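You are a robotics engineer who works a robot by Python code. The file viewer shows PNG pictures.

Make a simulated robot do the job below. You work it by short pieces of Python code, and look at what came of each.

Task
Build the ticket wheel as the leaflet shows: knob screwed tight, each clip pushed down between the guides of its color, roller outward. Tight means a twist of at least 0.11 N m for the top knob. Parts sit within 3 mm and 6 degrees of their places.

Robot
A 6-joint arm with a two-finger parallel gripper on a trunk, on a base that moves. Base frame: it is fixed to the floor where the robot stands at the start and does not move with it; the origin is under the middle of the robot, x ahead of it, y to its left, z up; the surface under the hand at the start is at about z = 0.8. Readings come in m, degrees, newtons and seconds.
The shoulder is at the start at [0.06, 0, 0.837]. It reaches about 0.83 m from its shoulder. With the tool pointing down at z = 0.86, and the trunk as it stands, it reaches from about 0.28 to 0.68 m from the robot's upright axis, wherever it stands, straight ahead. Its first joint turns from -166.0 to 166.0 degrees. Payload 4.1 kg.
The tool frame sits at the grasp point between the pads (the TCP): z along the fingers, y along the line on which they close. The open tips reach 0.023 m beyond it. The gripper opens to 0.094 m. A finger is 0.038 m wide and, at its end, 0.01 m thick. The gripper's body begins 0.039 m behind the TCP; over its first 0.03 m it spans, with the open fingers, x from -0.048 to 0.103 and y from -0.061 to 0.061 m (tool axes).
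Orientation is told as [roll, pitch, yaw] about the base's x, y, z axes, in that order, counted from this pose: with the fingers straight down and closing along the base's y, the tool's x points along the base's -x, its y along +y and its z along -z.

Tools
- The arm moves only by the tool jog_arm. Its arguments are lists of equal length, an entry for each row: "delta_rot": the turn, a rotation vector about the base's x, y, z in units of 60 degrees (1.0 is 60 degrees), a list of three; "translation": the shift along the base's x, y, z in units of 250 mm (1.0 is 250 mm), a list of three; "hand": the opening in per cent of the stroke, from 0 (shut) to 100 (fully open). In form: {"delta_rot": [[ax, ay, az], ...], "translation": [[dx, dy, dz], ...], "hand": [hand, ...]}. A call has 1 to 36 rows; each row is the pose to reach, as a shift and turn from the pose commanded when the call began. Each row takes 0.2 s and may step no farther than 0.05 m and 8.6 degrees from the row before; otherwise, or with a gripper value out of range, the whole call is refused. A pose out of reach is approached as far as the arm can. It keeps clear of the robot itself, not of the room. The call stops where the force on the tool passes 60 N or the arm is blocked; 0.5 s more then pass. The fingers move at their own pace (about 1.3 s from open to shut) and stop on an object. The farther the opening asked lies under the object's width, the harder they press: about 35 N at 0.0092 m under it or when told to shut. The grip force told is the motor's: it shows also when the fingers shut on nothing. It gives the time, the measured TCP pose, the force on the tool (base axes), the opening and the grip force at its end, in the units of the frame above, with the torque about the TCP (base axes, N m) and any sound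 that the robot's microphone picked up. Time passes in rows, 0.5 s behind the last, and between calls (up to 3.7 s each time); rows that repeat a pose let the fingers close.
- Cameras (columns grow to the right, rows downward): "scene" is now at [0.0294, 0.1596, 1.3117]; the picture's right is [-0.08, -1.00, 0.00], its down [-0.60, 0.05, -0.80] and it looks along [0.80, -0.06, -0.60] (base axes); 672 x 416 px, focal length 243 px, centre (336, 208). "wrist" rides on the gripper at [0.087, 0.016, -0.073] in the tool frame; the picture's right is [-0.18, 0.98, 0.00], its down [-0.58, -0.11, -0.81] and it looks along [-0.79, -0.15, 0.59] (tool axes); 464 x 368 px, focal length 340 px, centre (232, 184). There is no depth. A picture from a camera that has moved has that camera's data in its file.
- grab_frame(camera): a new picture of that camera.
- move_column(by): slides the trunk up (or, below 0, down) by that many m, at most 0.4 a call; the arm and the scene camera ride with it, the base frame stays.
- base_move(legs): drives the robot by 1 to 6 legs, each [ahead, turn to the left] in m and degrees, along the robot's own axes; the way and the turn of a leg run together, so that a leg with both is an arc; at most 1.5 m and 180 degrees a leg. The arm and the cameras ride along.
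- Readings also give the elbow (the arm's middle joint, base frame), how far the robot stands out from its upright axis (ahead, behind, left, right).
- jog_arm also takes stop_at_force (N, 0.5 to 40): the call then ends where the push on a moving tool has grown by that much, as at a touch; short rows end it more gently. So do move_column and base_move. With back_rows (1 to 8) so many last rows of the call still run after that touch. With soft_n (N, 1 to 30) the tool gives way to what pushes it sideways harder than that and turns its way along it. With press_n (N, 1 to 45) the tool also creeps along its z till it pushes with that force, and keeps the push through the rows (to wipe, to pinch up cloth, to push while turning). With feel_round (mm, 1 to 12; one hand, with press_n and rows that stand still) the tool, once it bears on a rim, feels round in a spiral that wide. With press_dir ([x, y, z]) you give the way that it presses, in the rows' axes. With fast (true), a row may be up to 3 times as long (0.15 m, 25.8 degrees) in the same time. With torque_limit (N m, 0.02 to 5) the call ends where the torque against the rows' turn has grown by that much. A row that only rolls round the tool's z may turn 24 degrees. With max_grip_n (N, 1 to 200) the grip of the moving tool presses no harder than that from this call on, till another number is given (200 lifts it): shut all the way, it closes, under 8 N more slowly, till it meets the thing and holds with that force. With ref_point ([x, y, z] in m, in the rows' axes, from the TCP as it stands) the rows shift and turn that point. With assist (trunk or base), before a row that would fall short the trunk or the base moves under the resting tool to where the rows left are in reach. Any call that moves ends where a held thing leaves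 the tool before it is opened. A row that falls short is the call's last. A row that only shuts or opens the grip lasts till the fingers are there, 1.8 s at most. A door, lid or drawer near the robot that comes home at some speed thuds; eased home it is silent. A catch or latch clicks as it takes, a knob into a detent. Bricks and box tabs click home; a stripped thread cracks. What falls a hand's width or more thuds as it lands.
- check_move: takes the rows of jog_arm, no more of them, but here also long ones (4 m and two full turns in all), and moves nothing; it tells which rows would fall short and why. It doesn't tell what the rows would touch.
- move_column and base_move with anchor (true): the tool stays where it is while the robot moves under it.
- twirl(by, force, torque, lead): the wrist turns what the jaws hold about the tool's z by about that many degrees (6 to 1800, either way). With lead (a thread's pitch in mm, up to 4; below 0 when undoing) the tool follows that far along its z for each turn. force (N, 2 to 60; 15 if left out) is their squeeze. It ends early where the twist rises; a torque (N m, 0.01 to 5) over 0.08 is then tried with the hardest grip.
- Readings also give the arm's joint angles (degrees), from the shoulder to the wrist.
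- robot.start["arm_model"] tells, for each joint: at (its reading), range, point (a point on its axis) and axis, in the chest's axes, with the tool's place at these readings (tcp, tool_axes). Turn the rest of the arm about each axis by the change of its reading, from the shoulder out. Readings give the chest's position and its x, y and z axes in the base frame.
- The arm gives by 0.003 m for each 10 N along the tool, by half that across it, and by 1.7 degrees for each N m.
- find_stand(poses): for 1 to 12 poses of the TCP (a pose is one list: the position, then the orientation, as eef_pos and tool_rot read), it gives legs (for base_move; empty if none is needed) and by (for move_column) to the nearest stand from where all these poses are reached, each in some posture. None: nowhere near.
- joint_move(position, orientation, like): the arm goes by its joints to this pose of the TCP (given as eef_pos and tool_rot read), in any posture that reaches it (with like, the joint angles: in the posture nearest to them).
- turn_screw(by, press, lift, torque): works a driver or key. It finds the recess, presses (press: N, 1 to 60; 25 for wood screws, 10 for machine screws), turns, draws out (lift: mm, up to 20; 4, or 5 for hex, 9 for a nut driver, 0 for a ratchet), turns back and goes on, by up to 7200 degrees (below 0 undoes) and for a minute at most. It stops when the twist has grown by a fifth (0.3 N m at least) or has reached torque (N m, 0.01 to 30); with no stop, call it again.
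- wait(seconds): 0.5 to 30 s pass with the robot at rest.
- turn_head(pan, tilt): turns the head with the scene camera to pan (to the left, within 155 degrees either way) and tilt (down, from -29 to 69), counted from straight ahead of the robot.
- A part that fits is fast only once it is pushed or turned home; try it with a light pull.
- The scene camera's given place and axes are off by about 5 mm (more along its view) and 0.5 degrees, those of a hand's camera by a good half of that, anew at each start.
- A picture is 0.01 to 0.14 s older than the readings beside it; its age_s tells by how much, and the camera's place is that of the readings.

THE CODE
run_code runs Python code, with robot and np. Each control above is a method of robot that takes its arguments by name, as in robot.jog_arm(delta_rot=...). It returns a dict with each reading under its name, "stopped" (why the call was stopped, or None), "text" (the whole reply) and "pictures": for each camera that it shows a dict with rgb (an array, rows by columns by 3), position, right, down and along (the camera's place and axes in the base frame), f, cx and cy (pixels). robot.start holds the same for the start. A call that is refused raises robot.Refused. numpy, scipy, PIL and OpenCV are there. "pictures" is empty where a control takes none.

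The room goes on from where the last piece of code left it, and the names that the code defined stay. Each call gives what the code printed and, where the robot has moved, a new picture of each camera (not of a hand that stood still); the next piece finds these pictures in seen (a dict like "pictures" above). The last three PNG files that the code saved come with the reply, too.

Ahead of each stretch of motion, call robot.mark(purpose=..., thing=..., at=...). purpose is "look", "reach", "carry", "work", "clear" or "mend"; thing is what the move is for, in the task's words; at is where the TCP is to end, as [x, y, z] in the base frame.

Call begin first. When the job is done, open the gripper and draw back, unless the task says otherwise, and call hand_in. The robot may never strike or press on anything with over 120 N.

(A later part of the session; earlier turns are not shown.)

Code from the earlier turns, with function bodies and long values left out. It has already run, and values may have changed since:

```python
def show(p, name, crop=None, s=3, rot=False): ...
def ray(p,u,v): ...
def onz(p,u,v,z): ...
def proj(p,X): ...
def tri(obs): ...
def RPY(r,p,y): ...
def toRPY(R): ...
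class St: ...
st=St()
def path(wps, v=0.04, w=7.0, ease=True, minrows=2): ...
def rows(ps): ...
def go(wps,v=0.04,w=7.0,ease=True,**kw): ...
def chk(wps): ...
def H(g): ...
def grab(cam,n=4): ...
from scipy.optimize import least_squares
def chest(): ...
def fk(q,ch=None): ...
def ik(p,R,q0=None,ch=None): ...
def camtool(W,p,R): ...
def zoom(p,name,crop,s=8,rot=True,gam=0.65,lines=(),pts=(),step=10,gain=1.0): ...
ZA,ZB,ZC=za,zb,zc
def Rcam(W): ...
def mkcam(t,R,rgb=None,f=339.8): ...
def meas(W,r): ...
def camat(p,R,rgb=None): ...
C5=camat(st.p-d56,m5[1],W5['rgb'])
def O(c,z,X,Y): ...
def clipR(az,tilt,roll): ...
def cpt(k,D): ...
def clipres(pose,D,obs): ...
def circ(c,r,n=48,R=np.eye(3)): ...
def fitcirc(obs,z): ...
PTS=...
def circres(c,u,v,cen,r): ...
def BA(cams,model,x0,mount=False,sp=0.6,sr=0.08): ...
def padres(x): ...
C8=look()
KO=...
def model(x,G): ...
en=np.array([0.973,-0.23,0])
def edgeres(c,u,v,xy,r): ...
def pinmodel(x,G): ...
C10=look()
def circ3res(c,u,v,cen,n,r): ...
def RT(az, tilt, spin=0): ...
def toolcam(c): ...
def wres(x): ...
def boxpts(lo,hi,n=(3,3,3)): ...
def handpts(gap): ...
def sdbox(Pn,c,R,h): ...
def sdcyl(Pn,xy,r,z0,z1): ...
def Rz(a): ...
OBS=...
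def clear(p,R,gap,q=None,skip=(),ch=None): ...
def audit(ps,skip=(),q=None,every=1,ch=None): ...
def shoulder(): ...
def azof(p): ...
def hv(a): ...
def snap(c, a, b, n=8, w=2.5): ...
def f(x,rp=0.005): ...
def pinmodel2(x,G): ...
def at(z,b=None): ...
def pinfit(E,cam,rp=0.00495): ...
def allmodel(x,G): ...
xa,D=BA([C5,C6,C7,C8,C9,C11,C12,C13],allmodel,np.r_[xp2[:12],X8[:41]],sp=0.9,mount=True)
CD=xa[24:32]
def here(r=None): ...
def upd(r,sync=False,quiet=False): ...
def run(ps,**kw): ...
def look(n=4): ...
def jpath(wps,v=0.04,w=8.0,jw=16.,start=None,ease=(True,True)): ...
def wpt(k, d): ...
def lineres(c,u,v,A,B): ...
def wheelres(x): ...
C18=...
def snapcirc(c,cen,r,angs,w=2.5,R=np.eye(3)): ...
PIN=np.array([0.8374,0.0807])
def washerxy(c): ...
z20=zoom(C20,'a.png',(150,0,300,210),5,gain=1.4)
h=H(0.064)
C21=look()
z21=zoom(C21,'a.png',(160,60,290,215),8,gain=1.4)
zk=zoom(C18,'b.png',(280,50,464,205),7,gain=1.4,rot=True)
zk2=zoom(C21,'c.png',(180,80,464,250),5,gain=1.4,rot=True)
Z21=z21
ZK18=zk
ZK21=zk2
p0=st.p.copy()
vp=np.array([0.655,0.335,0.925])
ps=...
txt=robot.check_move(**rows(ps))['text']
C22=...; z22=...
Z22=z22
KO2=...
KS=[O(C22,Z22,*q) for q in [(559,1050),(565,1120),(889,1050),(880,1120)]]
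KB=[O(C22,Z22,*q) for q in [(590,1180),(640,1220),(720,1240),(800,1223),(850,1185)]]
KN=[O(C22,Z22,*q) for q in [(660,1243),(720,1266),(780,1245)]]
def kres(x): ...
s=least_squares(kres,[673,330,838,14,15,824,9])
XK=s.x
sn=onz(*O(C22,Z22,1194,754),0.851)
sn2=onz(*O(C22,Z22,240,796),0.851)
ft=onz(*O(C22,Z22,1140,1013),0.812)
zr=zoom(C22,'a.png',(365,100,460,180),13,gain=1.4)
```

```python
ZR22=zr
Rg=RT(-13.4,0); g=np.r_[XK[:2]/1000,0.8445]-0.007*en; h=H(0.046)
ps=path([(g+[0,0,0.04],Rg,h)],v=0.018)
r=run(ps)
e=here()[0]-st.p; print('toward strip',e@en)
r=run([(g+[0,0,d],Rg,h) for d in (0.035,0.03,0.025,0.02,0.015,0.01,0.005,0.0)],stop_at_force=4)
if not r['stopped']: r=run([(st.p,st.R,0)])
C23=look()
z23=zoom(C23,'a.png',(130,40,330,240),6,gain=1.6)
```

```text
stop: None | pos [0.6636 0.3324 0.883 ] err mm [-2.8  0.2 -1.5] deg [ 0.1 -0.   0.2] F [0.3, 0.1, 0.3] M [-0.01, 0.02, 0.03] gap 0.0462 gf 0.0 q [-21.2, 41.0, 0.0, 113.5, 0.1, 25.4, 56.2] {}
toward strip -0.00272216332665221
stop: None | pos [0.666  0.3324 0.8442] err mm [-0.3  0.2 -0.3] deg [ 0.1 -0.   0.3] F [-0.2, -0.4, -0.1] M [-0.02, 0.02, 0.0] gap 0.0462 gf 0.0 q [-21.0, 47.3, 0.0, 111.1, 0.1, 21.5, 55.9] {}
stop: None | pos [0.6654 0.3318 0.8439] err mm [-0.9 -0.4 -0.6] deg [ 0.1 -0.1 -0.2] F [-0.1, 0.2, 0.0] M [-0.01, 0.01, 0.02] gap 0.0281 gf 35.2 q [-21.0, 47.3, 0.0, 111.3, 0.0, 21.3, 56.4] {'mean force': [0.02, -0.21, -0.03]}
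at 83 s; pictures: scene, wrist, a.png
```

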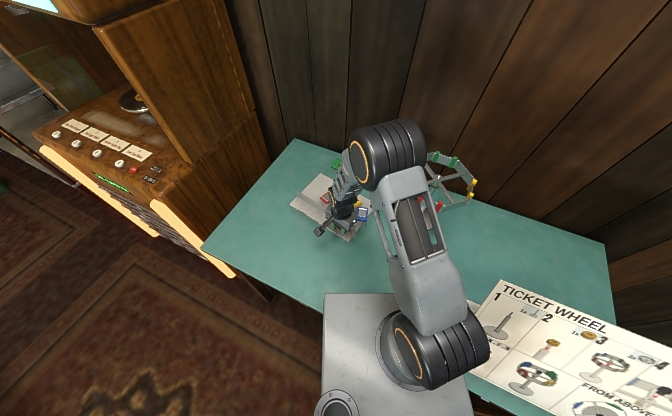

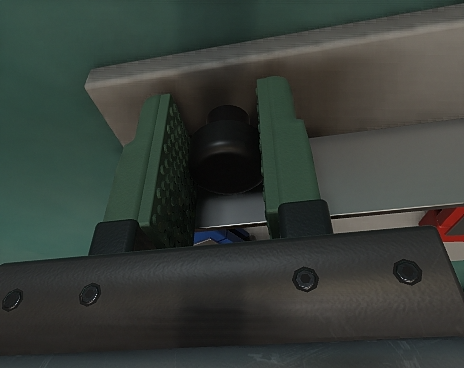

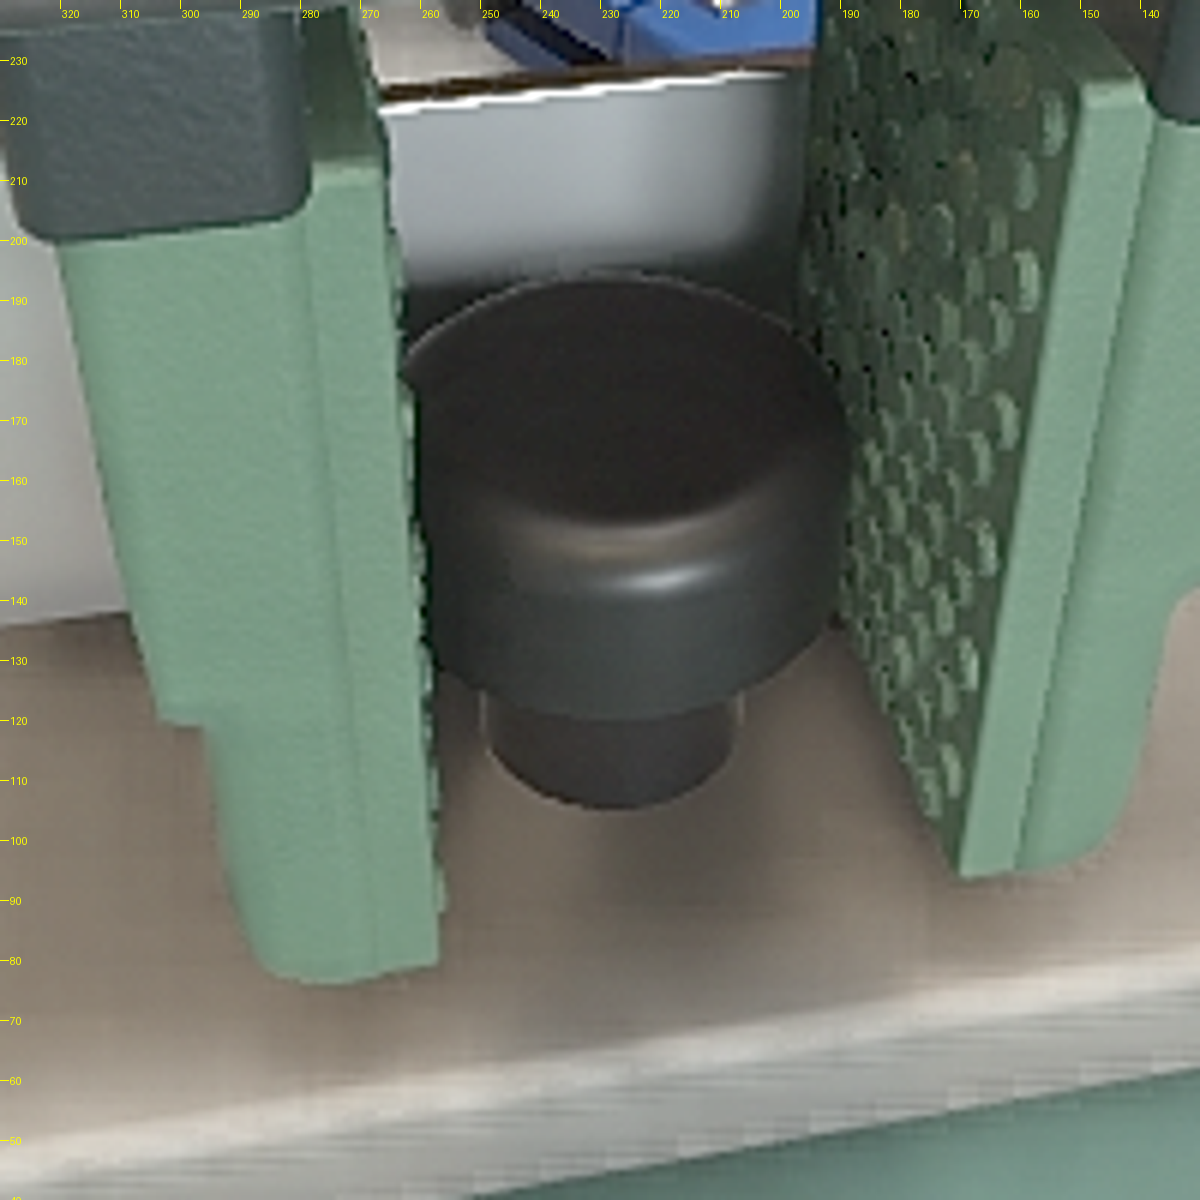

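```python
Z23=z23
KN=[O(C23,Z23,*q) for q in [(490,752),(530,790),(610,810),(690,792),(728,756)]]
KE=[O(C23,Z23,*q) for q in [(480,705),(746,705)]]
KB=[O(C23,Z23,*q) for q in [(450,672),(540,711),(615,720),(700,708),(790,665),(825,632)]]
KT=[O(C23,Z23,*q) for q in [(430,335),(520,282),(610,269),(700,283),(780,328)]]
s=least_squares(lambda x:np.r_[[circres(*q,np.r_[x[:2],812]/1000,x[2]/1000) for q in KN],[edgeres(*q,x[:2]/1000,x[2]/1000) for q in KE],[circres(*q,np.r_[x[:2],x[3]]/1000,.015) for q in KB],[0.5*circres(*q,np.r_[x[:2],x[4]]/1000,.0135) for q in KT]],[673,330,9,824,838]); print(s.x,s.fun.std())
KH=C23['R'].T@(np.r_[s.x[:2]/1000,0.812]-C23['p']); print('knob bottom in tool',KH)
KH[1]=0
Rk=RT(160,0); p0=st.p.copy(); PIN=np.array([0.8371,0.0808])
def knobat(z,R): return np.r_[PIN,z]-R@KH
ps=jpath([(p0+[0,0,0.012]-0.002*en,Rg,None),(p0+[0,0,0.06]-0.008*en,RT(-11,0),None),([0.675,0.29,1.04],RT(45,0),None),([0.78,0.15,1.115],RT(110,0),None),(knobat(1.056,Rk),Rk,None)],v=0.04,w=8.2)
txt=robot.check_move(**rows(ps))['text']; print(len(ps),txt,jpath.q,[clear(p,R,0.028)[0] for p,R,_ in ps])
if txt.startswith('every'):
    robot.mark(purpose='carry',thing='knob',at=knobat(1.034,Rk).tolist())
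    r=run(ps)
    C24=look()
    kb=C24['p']+C24['R']@KH
    z24=zoom(C24,'a.png',(160,0,300,200),7,gain=1.6,lines=[circ(np.r_[PIN,1.0356],.002),circ(np.r_[PIN,1.0243],.0139),circ(kb,s.x[2]/1000)]); RN=s.x[2]/1000
    print(kb)
```

```text
[671.7891 330.445    9.0494 826.8835 838.8692] 0.3093556626150212
knob bottom in tool [-0.0064  0.0001  0.0319]
25 every row is in reach [  18.6865   26.0756    0.       93.7666    0.0064   60.1486 -156.8557] [(6.8, 'fingers', 'strip'), (22.4, 'fingers', 'strip'), (58.8, 'fingers', 'strip'), (86.3, 'fingers', 'strip'), (105.5, 'fingers', 'strip'), (106.3, 'body', 'wheel'), (105.5, 'body', 'wheel'), (105.6, 'body', 'wheel'), (101.7, 'body', 'wheel'), (94.7, 'body', 'wheel'), (86.5, 'body', 'wheel'), (82.8, 'body', 'wheel'), (64.4, 'fingers', 'wheel'), (48.9, 'fingers', 'wheel'), (45.0, 'fingers', 'wheel'), (50.9, 'fingers', 'wheel'), (55.0, 'fingers', 'wheel'), (55.9, 'fingers', 'wheel'), (55.0, 'fingers', 'wheel'), (52.9, 'fingers', 'wheel'), (49.5, 'fingers', 'wheel'), (43.1, 'fingers', 'post'), (36.2, 'fingers', 'post'), (30.7, 'fingers', 'post'), (28.4, 'fingers', 'post')]
stop: None | pos [0.8426 0.0794 1.0884] err mm [-0.5  0.8  0.5] deg [0.1 0.1 0.2] F [0.0, -0.2, -1.0] M [0.02, -0.02, 0.02] gap 0.0281 gf 35.0 q [18.6, 26.0, 0.0, 93.8, 0.1, 60.3, -156.9] {}
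[0.8365 0.0816 1.0565]
at 89 s; pictures: scene, wrist, a.png
```

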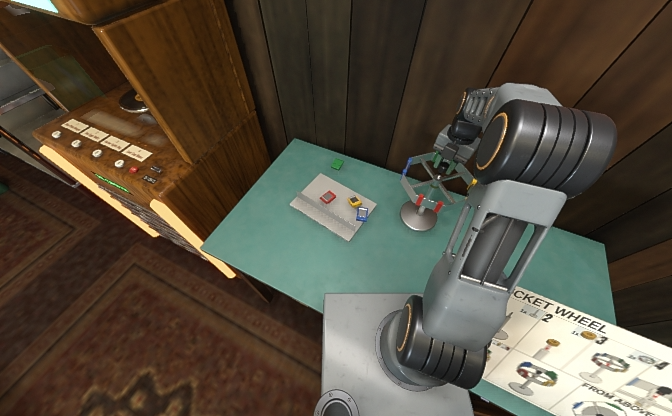

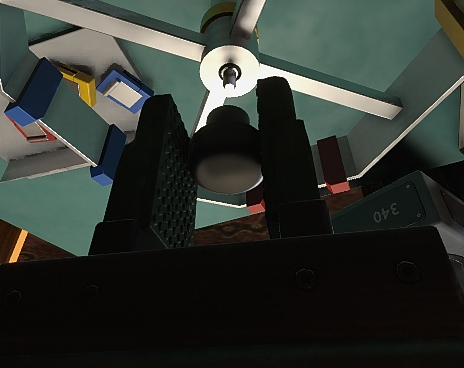

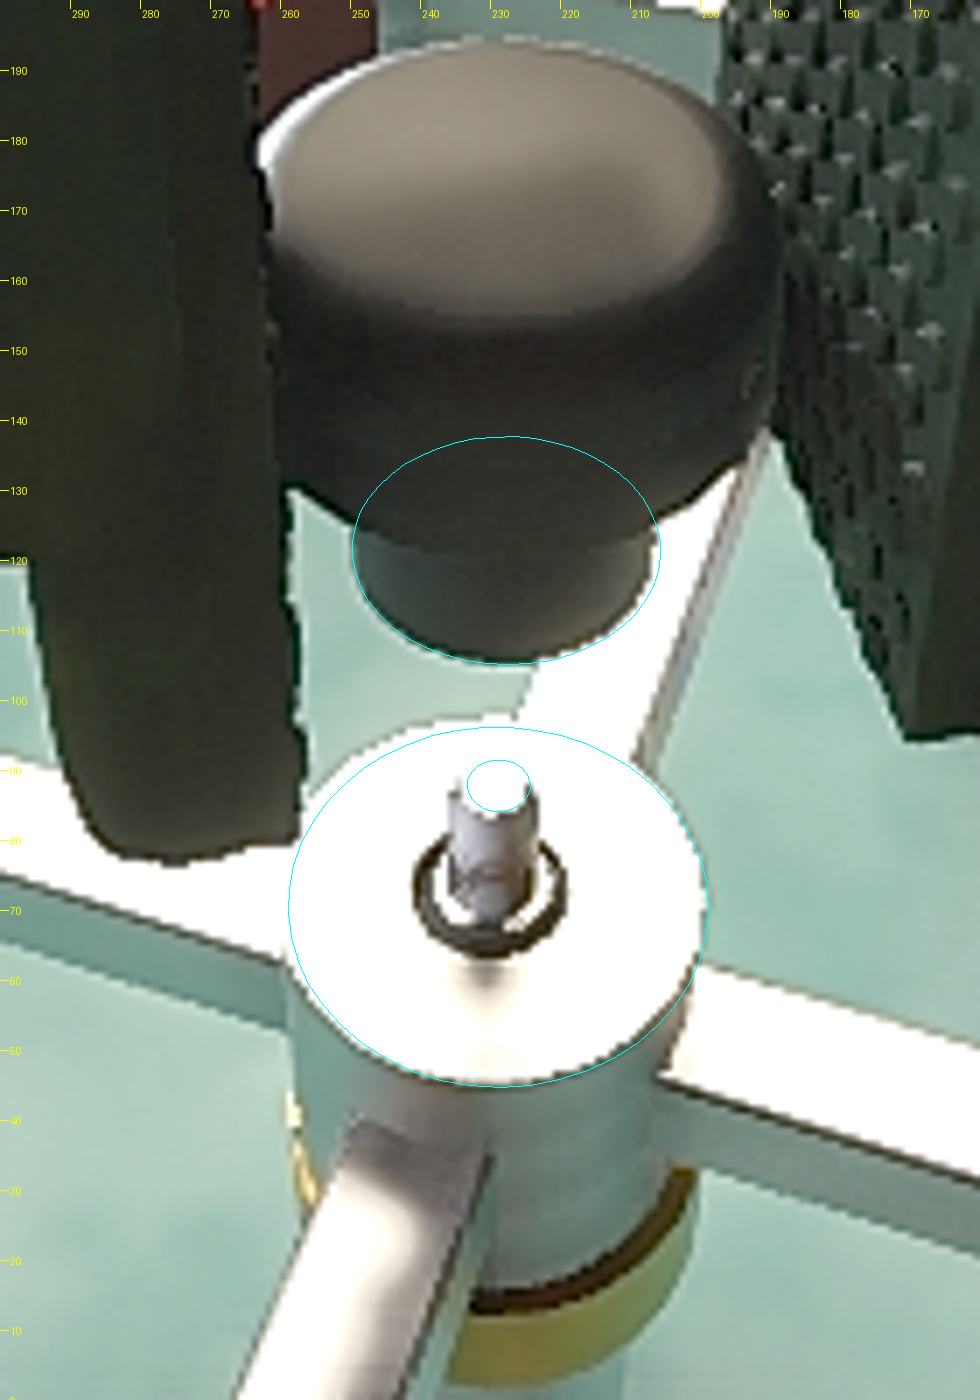

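```python
Z24=z24
r=run([(knobat(z,Rk),Rk,0) for z in (1.051,1.046,1.042,1.0395)])
r=run([(knobat(z,Rk),Rk,0) for z in np.arange(1.038,1.0275,-0.0015)],stop_at_force=3)
C25=look(); kb=C25['p']+C25['R']@KH; print(kb)
z25=zoom(C25,'a.png',(160,40,300,200),7,gain=1.6,lines=[circ(np.r_[PIN,1.0243],.0054),circ(np.r_[PIN,1.0243],.0139),circ(kb,RN)])
```

```text
stop: None | pos [0.8428 0.0794 1.0703] err mm [-0.3  0.8 -1.1] deg [0.1 0.1 0.1] F [-0.2, -0.5, -0.8] M [0.01, -0.02, 0.03] gap 0.0281 gf 34.5 q [18.7, 27.4, 0.0, 95.0, 0.1, 57.7, -157.0] {}
stop: stopped in row 4: the force on the tool changed by as much as was asked; the commanded pose now lies on the row's line, as far along as the tool got | pos [0.8433 0.0795 1.0686] err mm [0.2 0.9 0. ] deg [0.1 0.1 0.1] F [-0.5, 0.6, 0.8] M [-0.01, 0.03, 0.01] gap 0.0281 gf 34.9 q [18.7, 27.5, 0.0, 95.1, 0.1, 57.5, -156.9] {}
[0.8372 0.0818 1.0367]
at 91 s; pictures: scene, wrist, a.png
```

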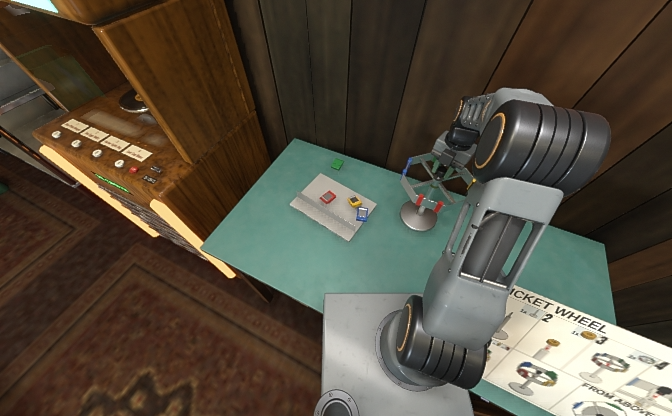

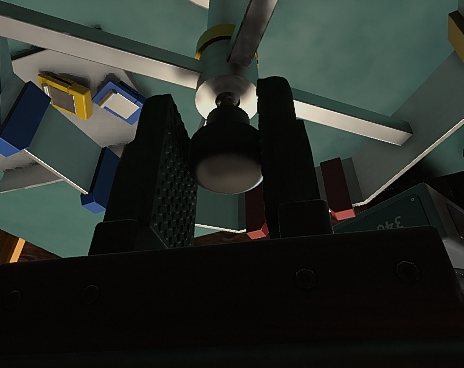

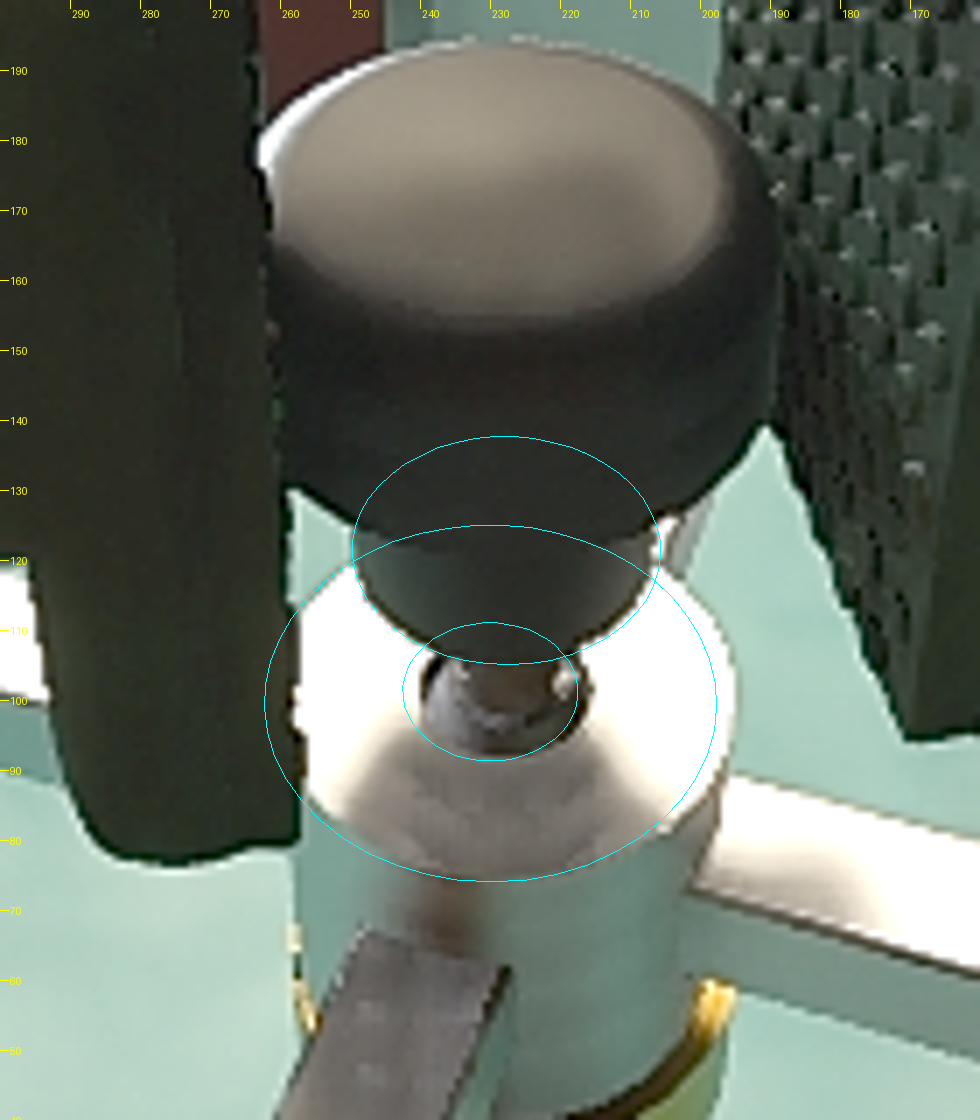

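```python
z0=(st.p+st.R@KH)[2]
ps=[(knobat(z0,RT(160-8.5*i,0)),RT(160-8.5*i,0),0) for i in range(1,37)]
robot.mark(purpose='work',thing='knob',at=[PIN[0],PIN[1],1.0575])
r=run(ps,press_n=5,torque_limit=0.15)
C26=look(); kb=C26['p']+C26['R']@KH; print(kb,toRPY(st.R))
z26=zoom(C26,'a.png',(160,40,300,200),7,gain=1.6,lines=[circ(np.r_[PIN,1.0243],.0054),circ(np.r_[PIN,1.0243],.0139),circ(kb,RN)])
```

```text
stop: None | pos [0.8432 0.085  1.0625] err mm [0. 0. 0.] deg [0. 0. 0.] F [3.9, -1.3, 6.7] M [0.02, 0.14, 0.05] gap 0.0281 gf 34.2 q [17.8, 28.1, 0.0, 95.3, -0.3, 56.5, 150.0] {}
[0.8379 0.0813 1.0306] [   0.1542   -0.0793 -145.8697]
at 98 s; pictures: scene, wrist, a.png
```

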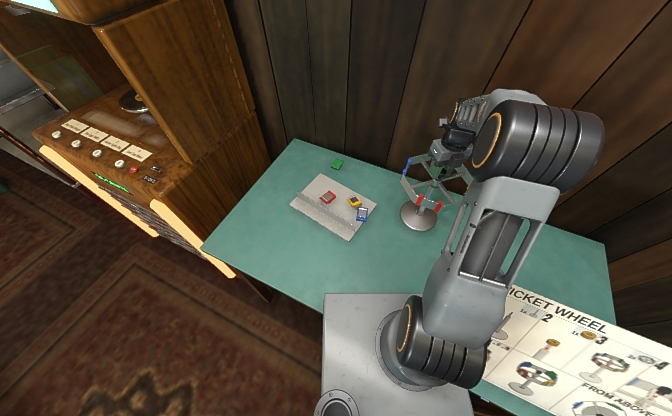

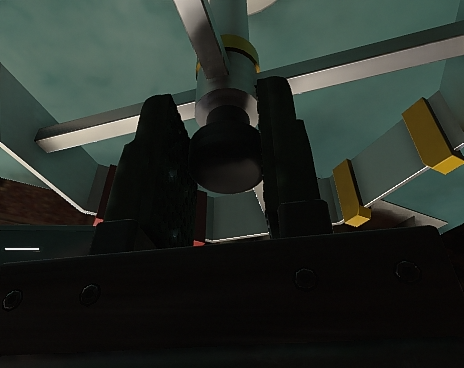

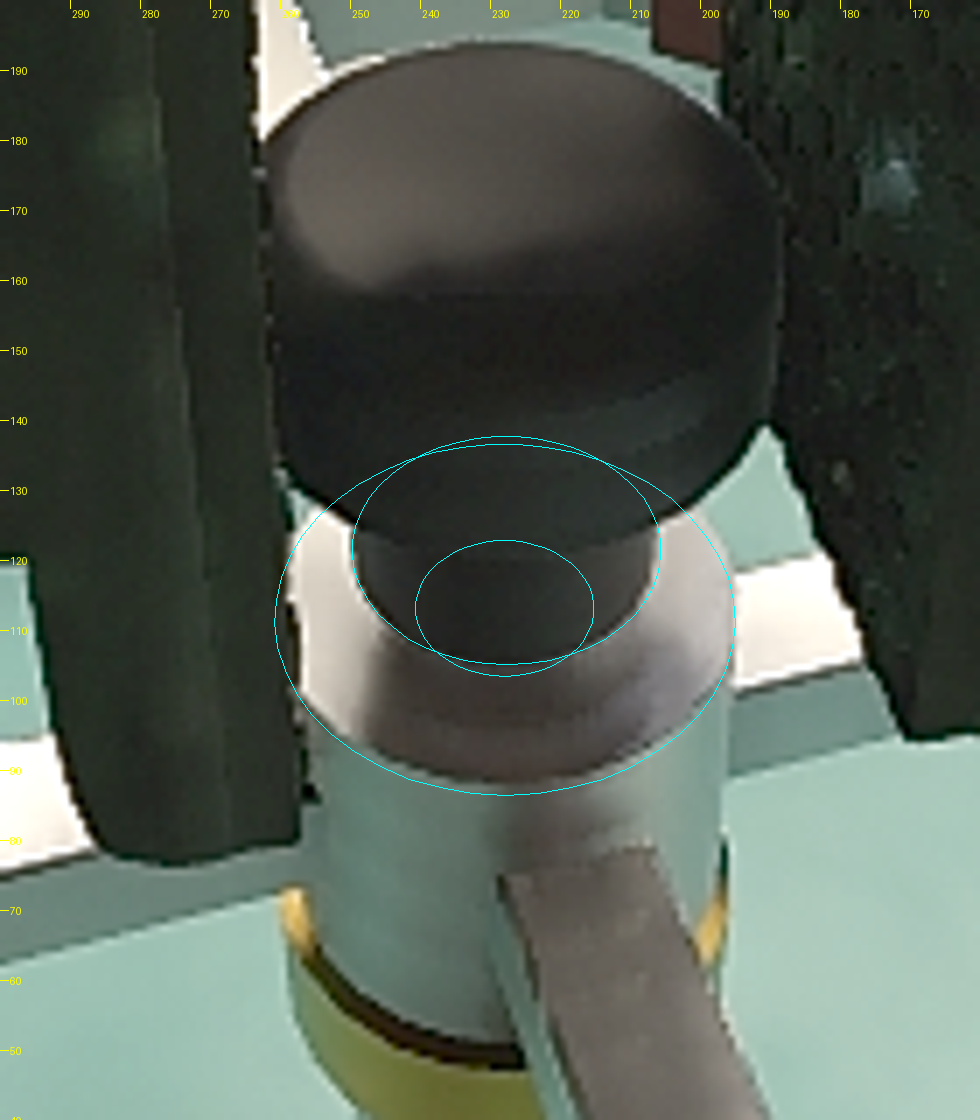

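```python
h=H(0.038); y0=toRPY(st.R)[2]; p0=st.p.copy(); pc=np.r_[PIN+[0.0002,0.0002],p0[2]+0.001]
r=run([(p0,st.R,h)])
st.p=here()[0]; p0=st.p.copy(); print(p0)
pc[2]=1.0625
ps=[(p0+(pc-p0)*k/2,RT(y0+8*k,0),h) for k in (1,2)]+[(pc,RT(y0+16+23*k,0),h) for k in range(1,13)]
r=run(ps)
C27=look()
z27=zoom(C27,'a.png',(160,40,300,200),6,gain=1.6,lines=[circ(np.r_[PIN,1.0243],.0139),circ(np.r_[PIN,1.0303],RN)])
```

```text
stop: None | pos [0.8432 0.0848 1.0621] err mm [-0.1 -0.1 -0.4] deg [-0.  0.  0.] F [-0.7, 0.0, -0.8] M [0.01, 0.0, 0.03] gap 0.0377 gf 0.0 q [17.9, 28.2, 0.0, 95.3, -0.3, 56.5, 150.0] {'mean force': [0.34, -0.16, 0.15]}
[0.8432 0.0848 1.0621]
stop: None | pos [0.8363 0.082  1.0594] err mm [-1.   1.  -3.1] deg [ 0.  -0.1  0.2] F [-0.1, -0.8, -1.3] M [-0.01, 0.01, 0.0] gap 0.0377 gf 0.0 q [18.4, 27.1, 0.0, 97.5, 0.0, 55.3, -143.0] {}
at 103 s; pictures: scene, wrist, a.png
```

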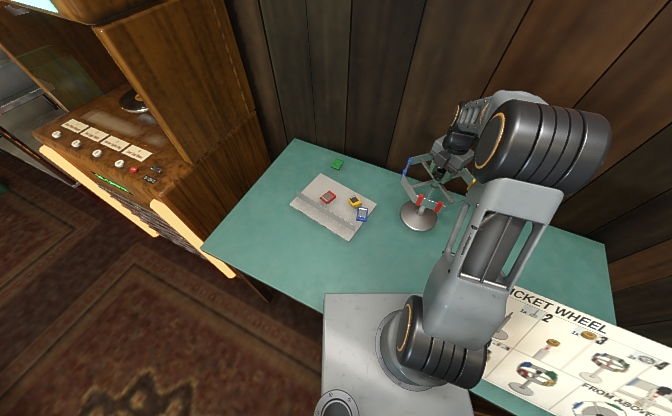

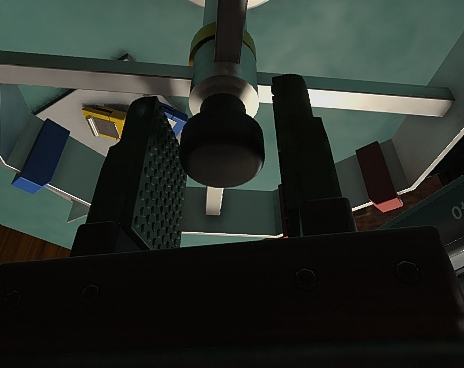

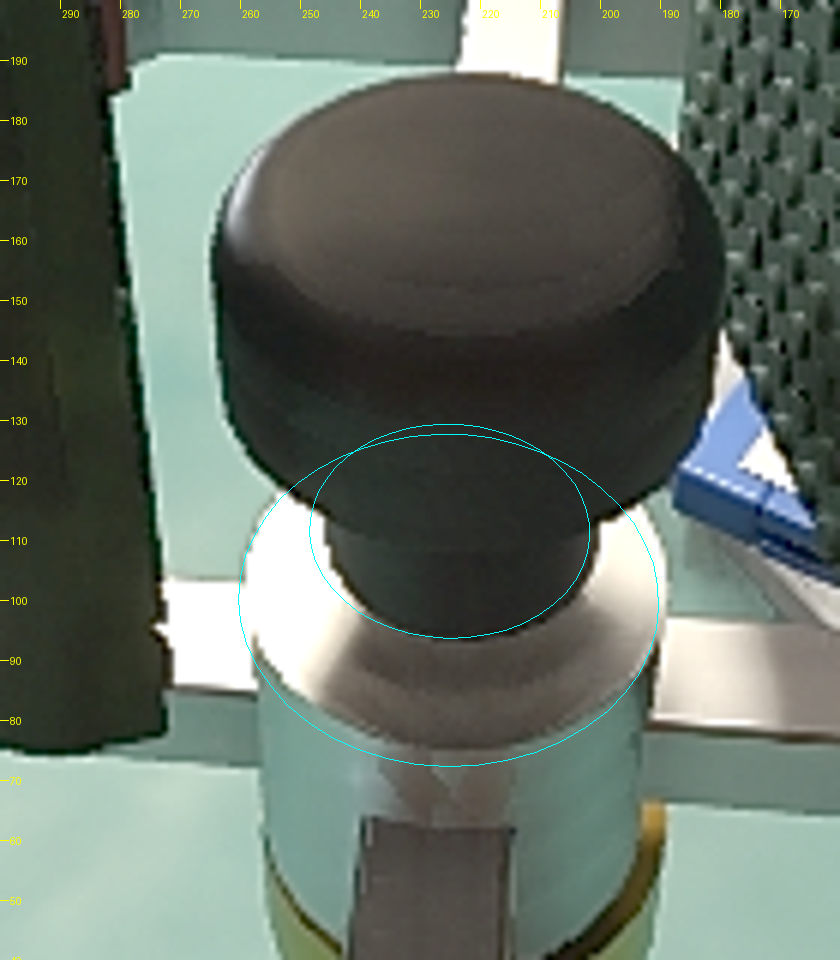

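```python
r=upd(robot.twirl(by=1800,force=15,torque=0.16,lead=1.0),sync=True); print(r['text'])
st.hand=H(r['finger_gap'])
C28=look()
z28=zoom(C28,'a.png',(160,40,300,200),6,gain=1.6,lines=[circ(np.r_[PIN,1.0243],.0139),circ(np.r_[PIN,1.0256],RN)])
```

```text
stop: the twist at the wrist rose to the torque asked for | pos [0.8373 0.0808 1.0557] err mm [0. 0. 0.] deg [0. 0. 0.] F [0.2, 0.6, 0.3] M [0.0, 0.02, 0.03] gap 0.0445 gf 0.0 q [18.5, 27.6, 0.0, 97.4, 0.3, 54.7, 3.7] {'mean force': [0.08, 0.01, 0.08], 'fingers rolled': 1283.0, 'strokes': 9}
time_s: 157.6
eef_pos: [0.8375, 0.0809, 1.0557]
tool_rot: [0.3, -0.2, -0.6]
ft_force: [0.2, 0.6, 0.3]
mean force: [0.08, 0.01, 0.08]
moment: [0.0, 0.02, 0.03]
finger_gap: 0.0445
grip_force: 0.0
joint angles: [18.5, 27.6, 0.0, 97.4, 0.3, 54.7, 3.7]
elbow: [0.5425, 0.0611, 1.3967]
trunk travel left (down, up): [-0.567, 0.023]
robot x, y, heading: [0.3114, 0.0298, 21.9]
stands out: [0.56, 0.255, 0.276, 0.268]
chest position: [0.3082, 0.0298, 1.1365]
chest axes: [[0.9282, 0.372, 0.0], [-0.372, 0.9282, 0.0], [0.0, 0.0, 1.0]]
head pan, tilt: [0.1, 55.9]
fingers rolled: 1283.0
strokes: 9
stopped: the twist at the wrist rose to the torque asked for
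at 158 s; pictures: scene, wrist, a.png
```

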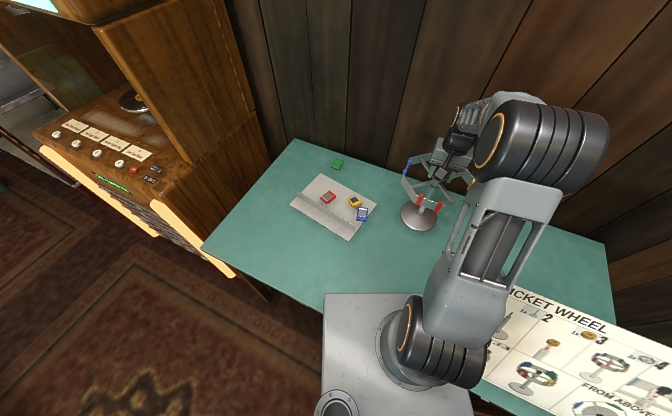

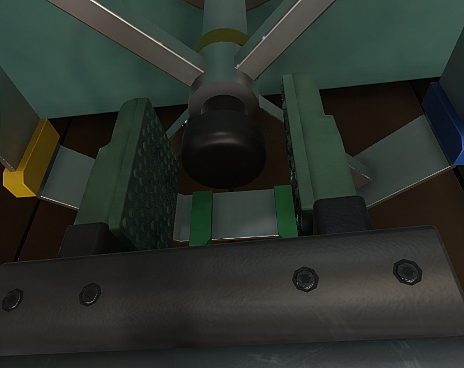

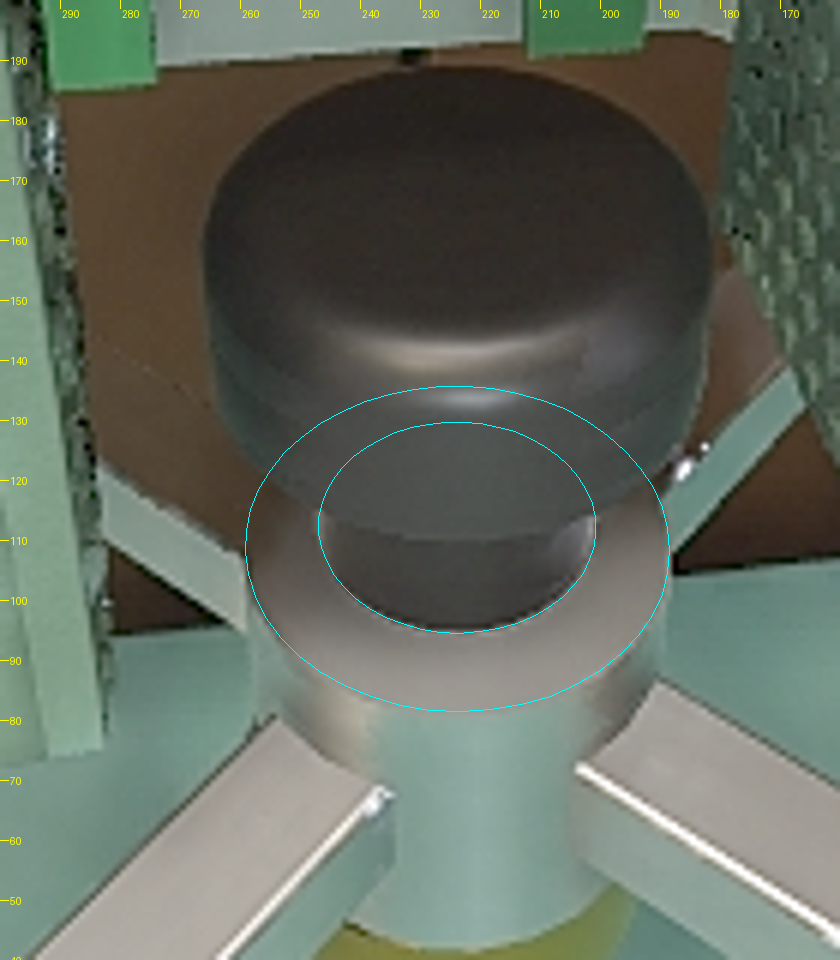

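```python
Z28=z28
zc25=zoom(C25,'a.png',(25,60,155,135),11,gain=1.6)
zc10=zoom(C10,'b.png',(395,0,464,95),11,gain=1.8)
zc8=zoom(C8,'c.png',(320,185,420,240),14,gain=1.6)
```

```text
at 158 s; pictures: a.png, b.png, c.png
```

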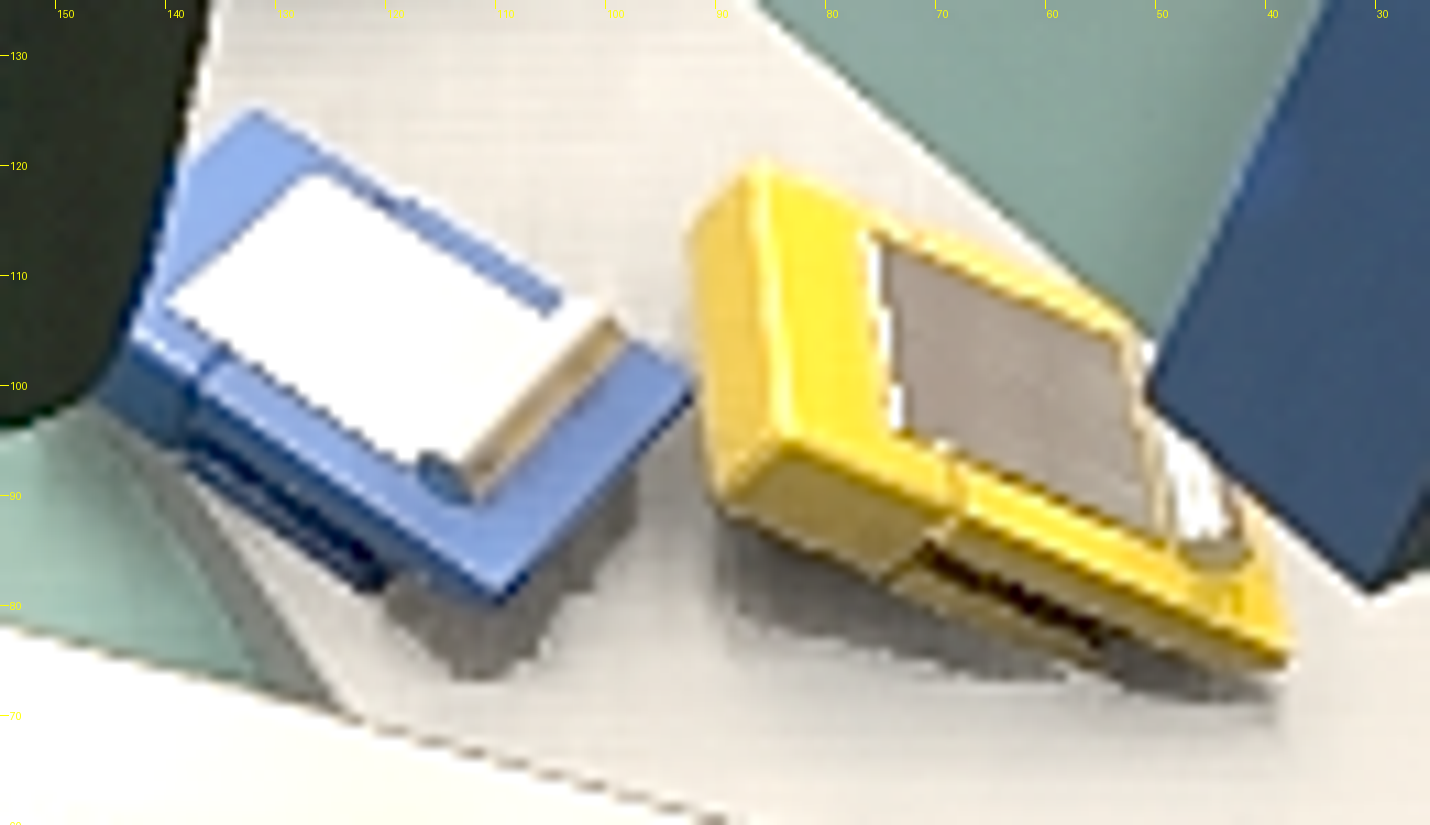

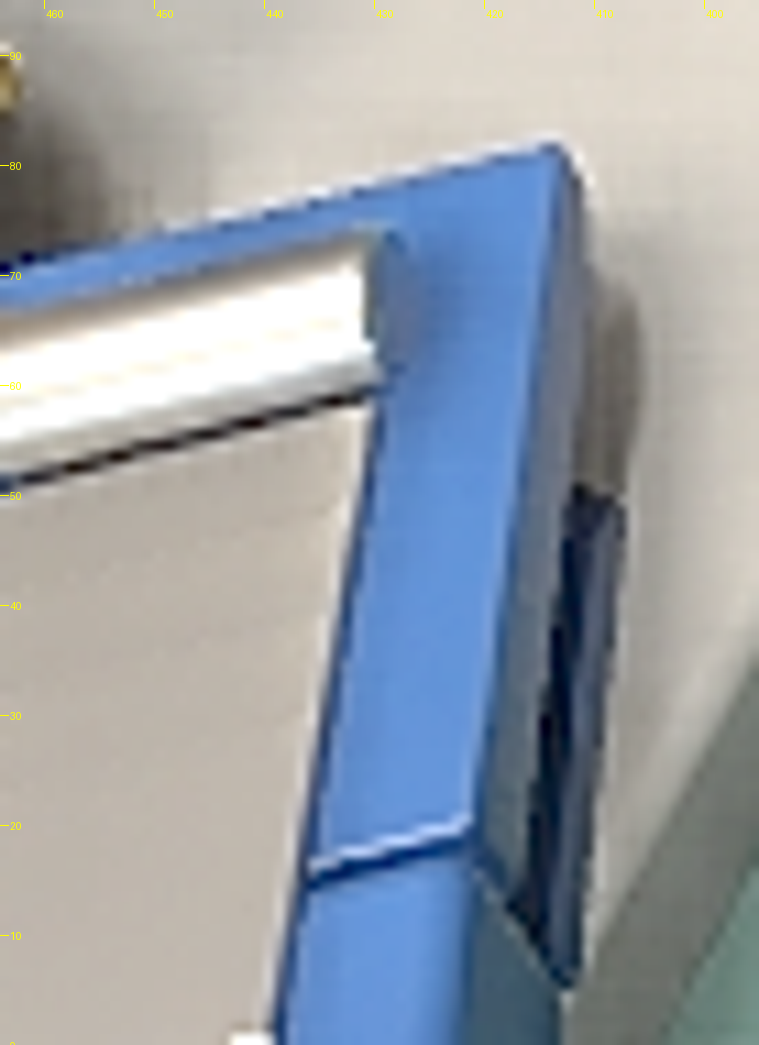

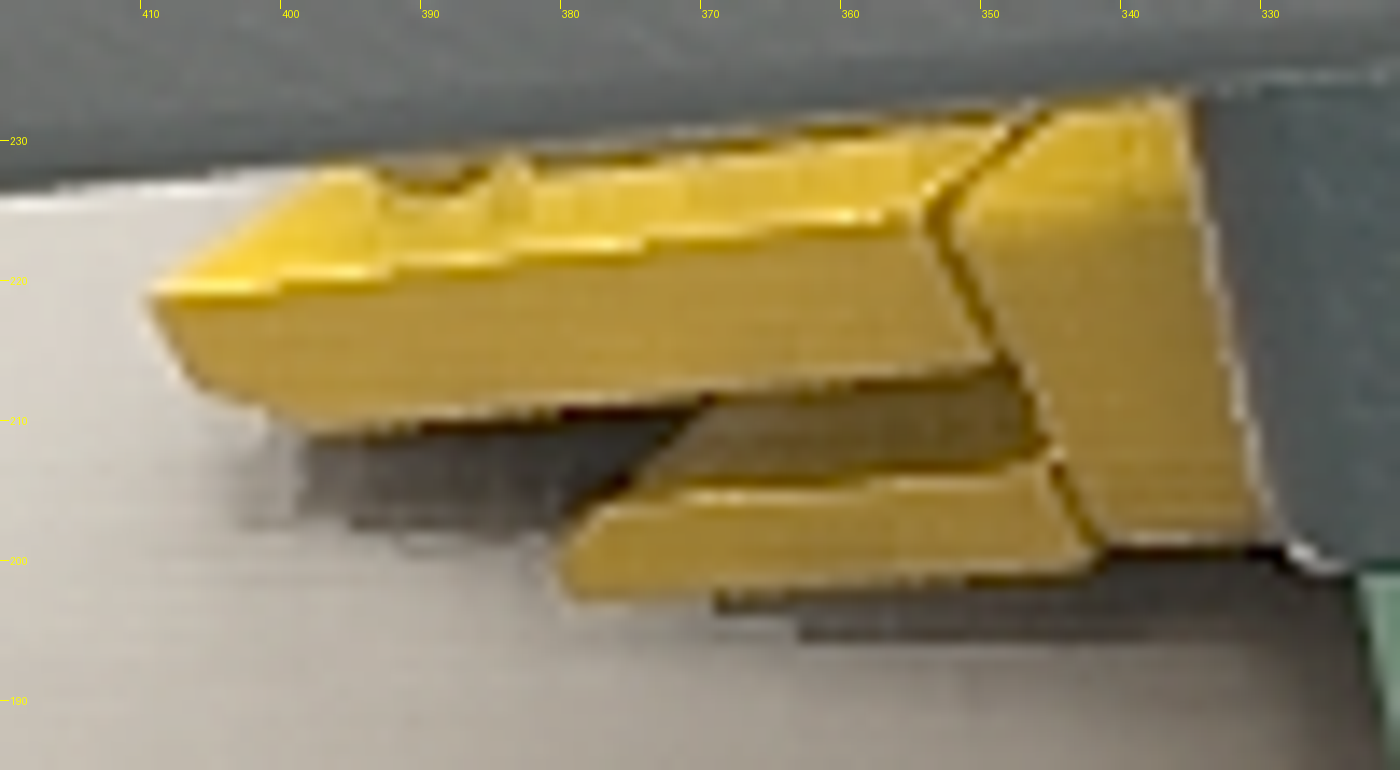

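```python
ZC25,ZC10,ZC8=zc25,zc10,zc8
def mk(c,z,L): return [(k,O(c,z,*q)) for k,q in L]
OY2=mk(C22,Z22,[(('tf',-1),(566,379)),(('tf',1),(710,232)),(('tb',-1),(596,470)),(('tb',1),(735,310)),(('bf',-1),(248,378)),(('hf',-1),(444,381)),(('hb',-1),(478,465)),(('lb',-1),(347,461)),(('p0',-1),(512,349)),(('p0',1),(617,244)),(('p1',-1),(338,348)),(('p1',1),(457,248))])+mk(C25,ZC25,[(('tf',-1),(760,157)),(('tf',1),(786,440)),(('tb',1),(717,506)),(('tb',-1),(685,222)),(('bf',1),(1298,655)),(('hb',1),(886,582)),(('hf',1),(962,516)),(('p0',-1),(872,234)),(('p0',1),(900,430)),(('p1',1),(1158,537))])
OB2=mk(C22,Z22,[(('tf',-1),(897,640)),(('tf',1),(1159,528)),(('tb',-1),(897,712)),(('tb',1),(1146,603)),(('bf',-1),(672,382)),(('bf',1),(920,302)),(('hf',-1),(812,540)),(('hf',1),(1068,446)),(('p0',-1),(884,550)),(('p0',1),(1067,479)),(('p1',-1),(770,420)),(('p1',1),(940,363))])+mk(C25,ZC25,[(('tf',-1),(255,106)),(('bf',-1),(695,376)),(('bf',1),(503,587)),(('hf',1),(197,382)),(('p0',-1),(319,175)),(('p0',1),(165,302))])+mk(C10,ZC10,[(('bf',1),(558,142)),(('hf',1),(474,838)),(('hb',1),(575,990)),(('lb',1),(628,500))])+mk(C18,ZK18,[(('tf',-1),(662,795)),(('tf',1),(704,965)),(('tb',1),(724,1008)),(('p0',-1),(736,786)),(('p0',1),(769,906))])
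OR2=mk(C22,ZR22,[(('tf',1),(683,116)),(('bf',1),(122,778)),(('bf',-1),(852,832)),(('p0',1),(668,220)),(('hf',1),(503,324)),(('lb',-1),(1035,832))])+mk(C5,ZC,[(('tf',1),(143,822)),(('tf',-1),(330,882))])
OG2=mk(C21,ZK21,[(('tb',-1),(1174,176)),(('tf',-1),(1180,204)),(('tb',1),(1156,114)),(('hb',-1),(1227,163)),(('hb',1),(1208,105)),(('lb',-1),(1302,140)),(('lb',1),(1280,94)),(('bf',-1),(1343,170))])+mk(C5,ZC,[(('tb',1),(158,250)),(('tb',-1),(345,245)),(('tf',1),(183,278)),(('tf',-1),(366,275)),(('hb',1),(191,172)),(('hb',-1),(372,170))])
CP={}
for nm,ob,x0 in (('yellow',OY2,[778,307,838,46,-16,0]),('blue',OB2,[730,273,826,15,0,0]),('red',OR2,[800,430,826,160,0,0]),('green',OG2,[950,473,801,-3,6,180])):
    s=least_squares(lambda x:clipres(x,CD,ob),x0,loss='soft_l1'); CP[nm]=s.x
    print(nm,s.x.round(1),s.fun.std().round(2),np.abs(s.fun).max().round(1),{k:(s.x[:3]+1000*clipR(*s.x[3:])@cpt(k,CD)).round(1).tolist() for k in [('tb',-1),('tb',1),('lb',-1),('bf',-1),('bf',1)]})
ps_=xa[12:18]; Rc=clipR(*ps_[3:])
def inclip(o,pose,a):
    Rc=clipR(*pose[3:]); d=Rc.T@ray(*o); c=Rc.T@(o[0]['position']*1000-pose[:3]); return (c+d*(a-c[0])/d[0]).round(1)
for q in [(143,295),(200,385),(320,432),(1000,368),(1045,462),(670,492),(560,560),(575,604),(1095,565),(925,212)]: print(q,inclip(O(C8,ZC8,*q),ps_,-20))
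```

```text
yellow [779.8 309.4 838.7  45.8 -18.4   0. ] 0.58 1.7 {('tb', -1): [762.6, 320.0, 825.7], ('tb', 1): [790.9, 292.5, 825.7], ('lb', -1): [790.6, 348.8, 812.3], ('bf', -1): [801.1, 359.6, 821.7], ('bf', 1): [829.4, 332.1, 821.7]}
blue [727.9 274.2 825.1  11.9   1.2  -0.4] 0.72 2.1 {('tb', -1): [724.1, 293.5, 811.3], ('tb', 1): [732.3, 254.9, 811.5], ('lb', -1): [765.6, 302.2, 812.2], ('bf', -1): [776.3, 304.6, 826.1], ('bf', 1): [784.4, 266.0, 826.3]}
red [804.3 419.5 825.4 156.2  -2.7   1.7] 0.72 1.8 {('tb', -1): [796.7, 400.8, 812.3], ('tb', 1): [812.7, 436.8, 811.1], ('lb', -1): [758.0, 417.9, 810.3], ('bf', -1): [747.3, 423.1, 823.4], ('bf', 1): [763.3, 459.1, 822.2]}
green [945.6 468.  799.8  -7.    8.5 178.6] 0.63 1.3 {('tb', -1): [941.2, 449.0, 813.8], ('tb', 1): [946.1, 488.1, 812.8], ('lb', -1): [982.7, 443.9, 820.1], ('bf', -1): [995.8, 442.0, 808.2], ('bf', 1): [1000.7, 481.1, 807.3]}
(143, 295) [-20.   55.   -0.7]
(200, 385) [-20.   54.8  -4.4]
(320, 432) [-20.   50.4  -6.6]
(1000, 368) [-20.   19.1  -5.9]
(1045, 462) [-20.   19.2  -9.6]
(670, 492) [-20.   35.9  -9.9]
(560, 560) [-20.   42.6 -12.5]
(575, 604) [-20.   43.  -14.3]
(1095, 565) [-20.   19.1 -13.7]
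(925, 212) [-20.   19.1  -0. ]
at 158 s; pictures: none, as the robot has not moved
```

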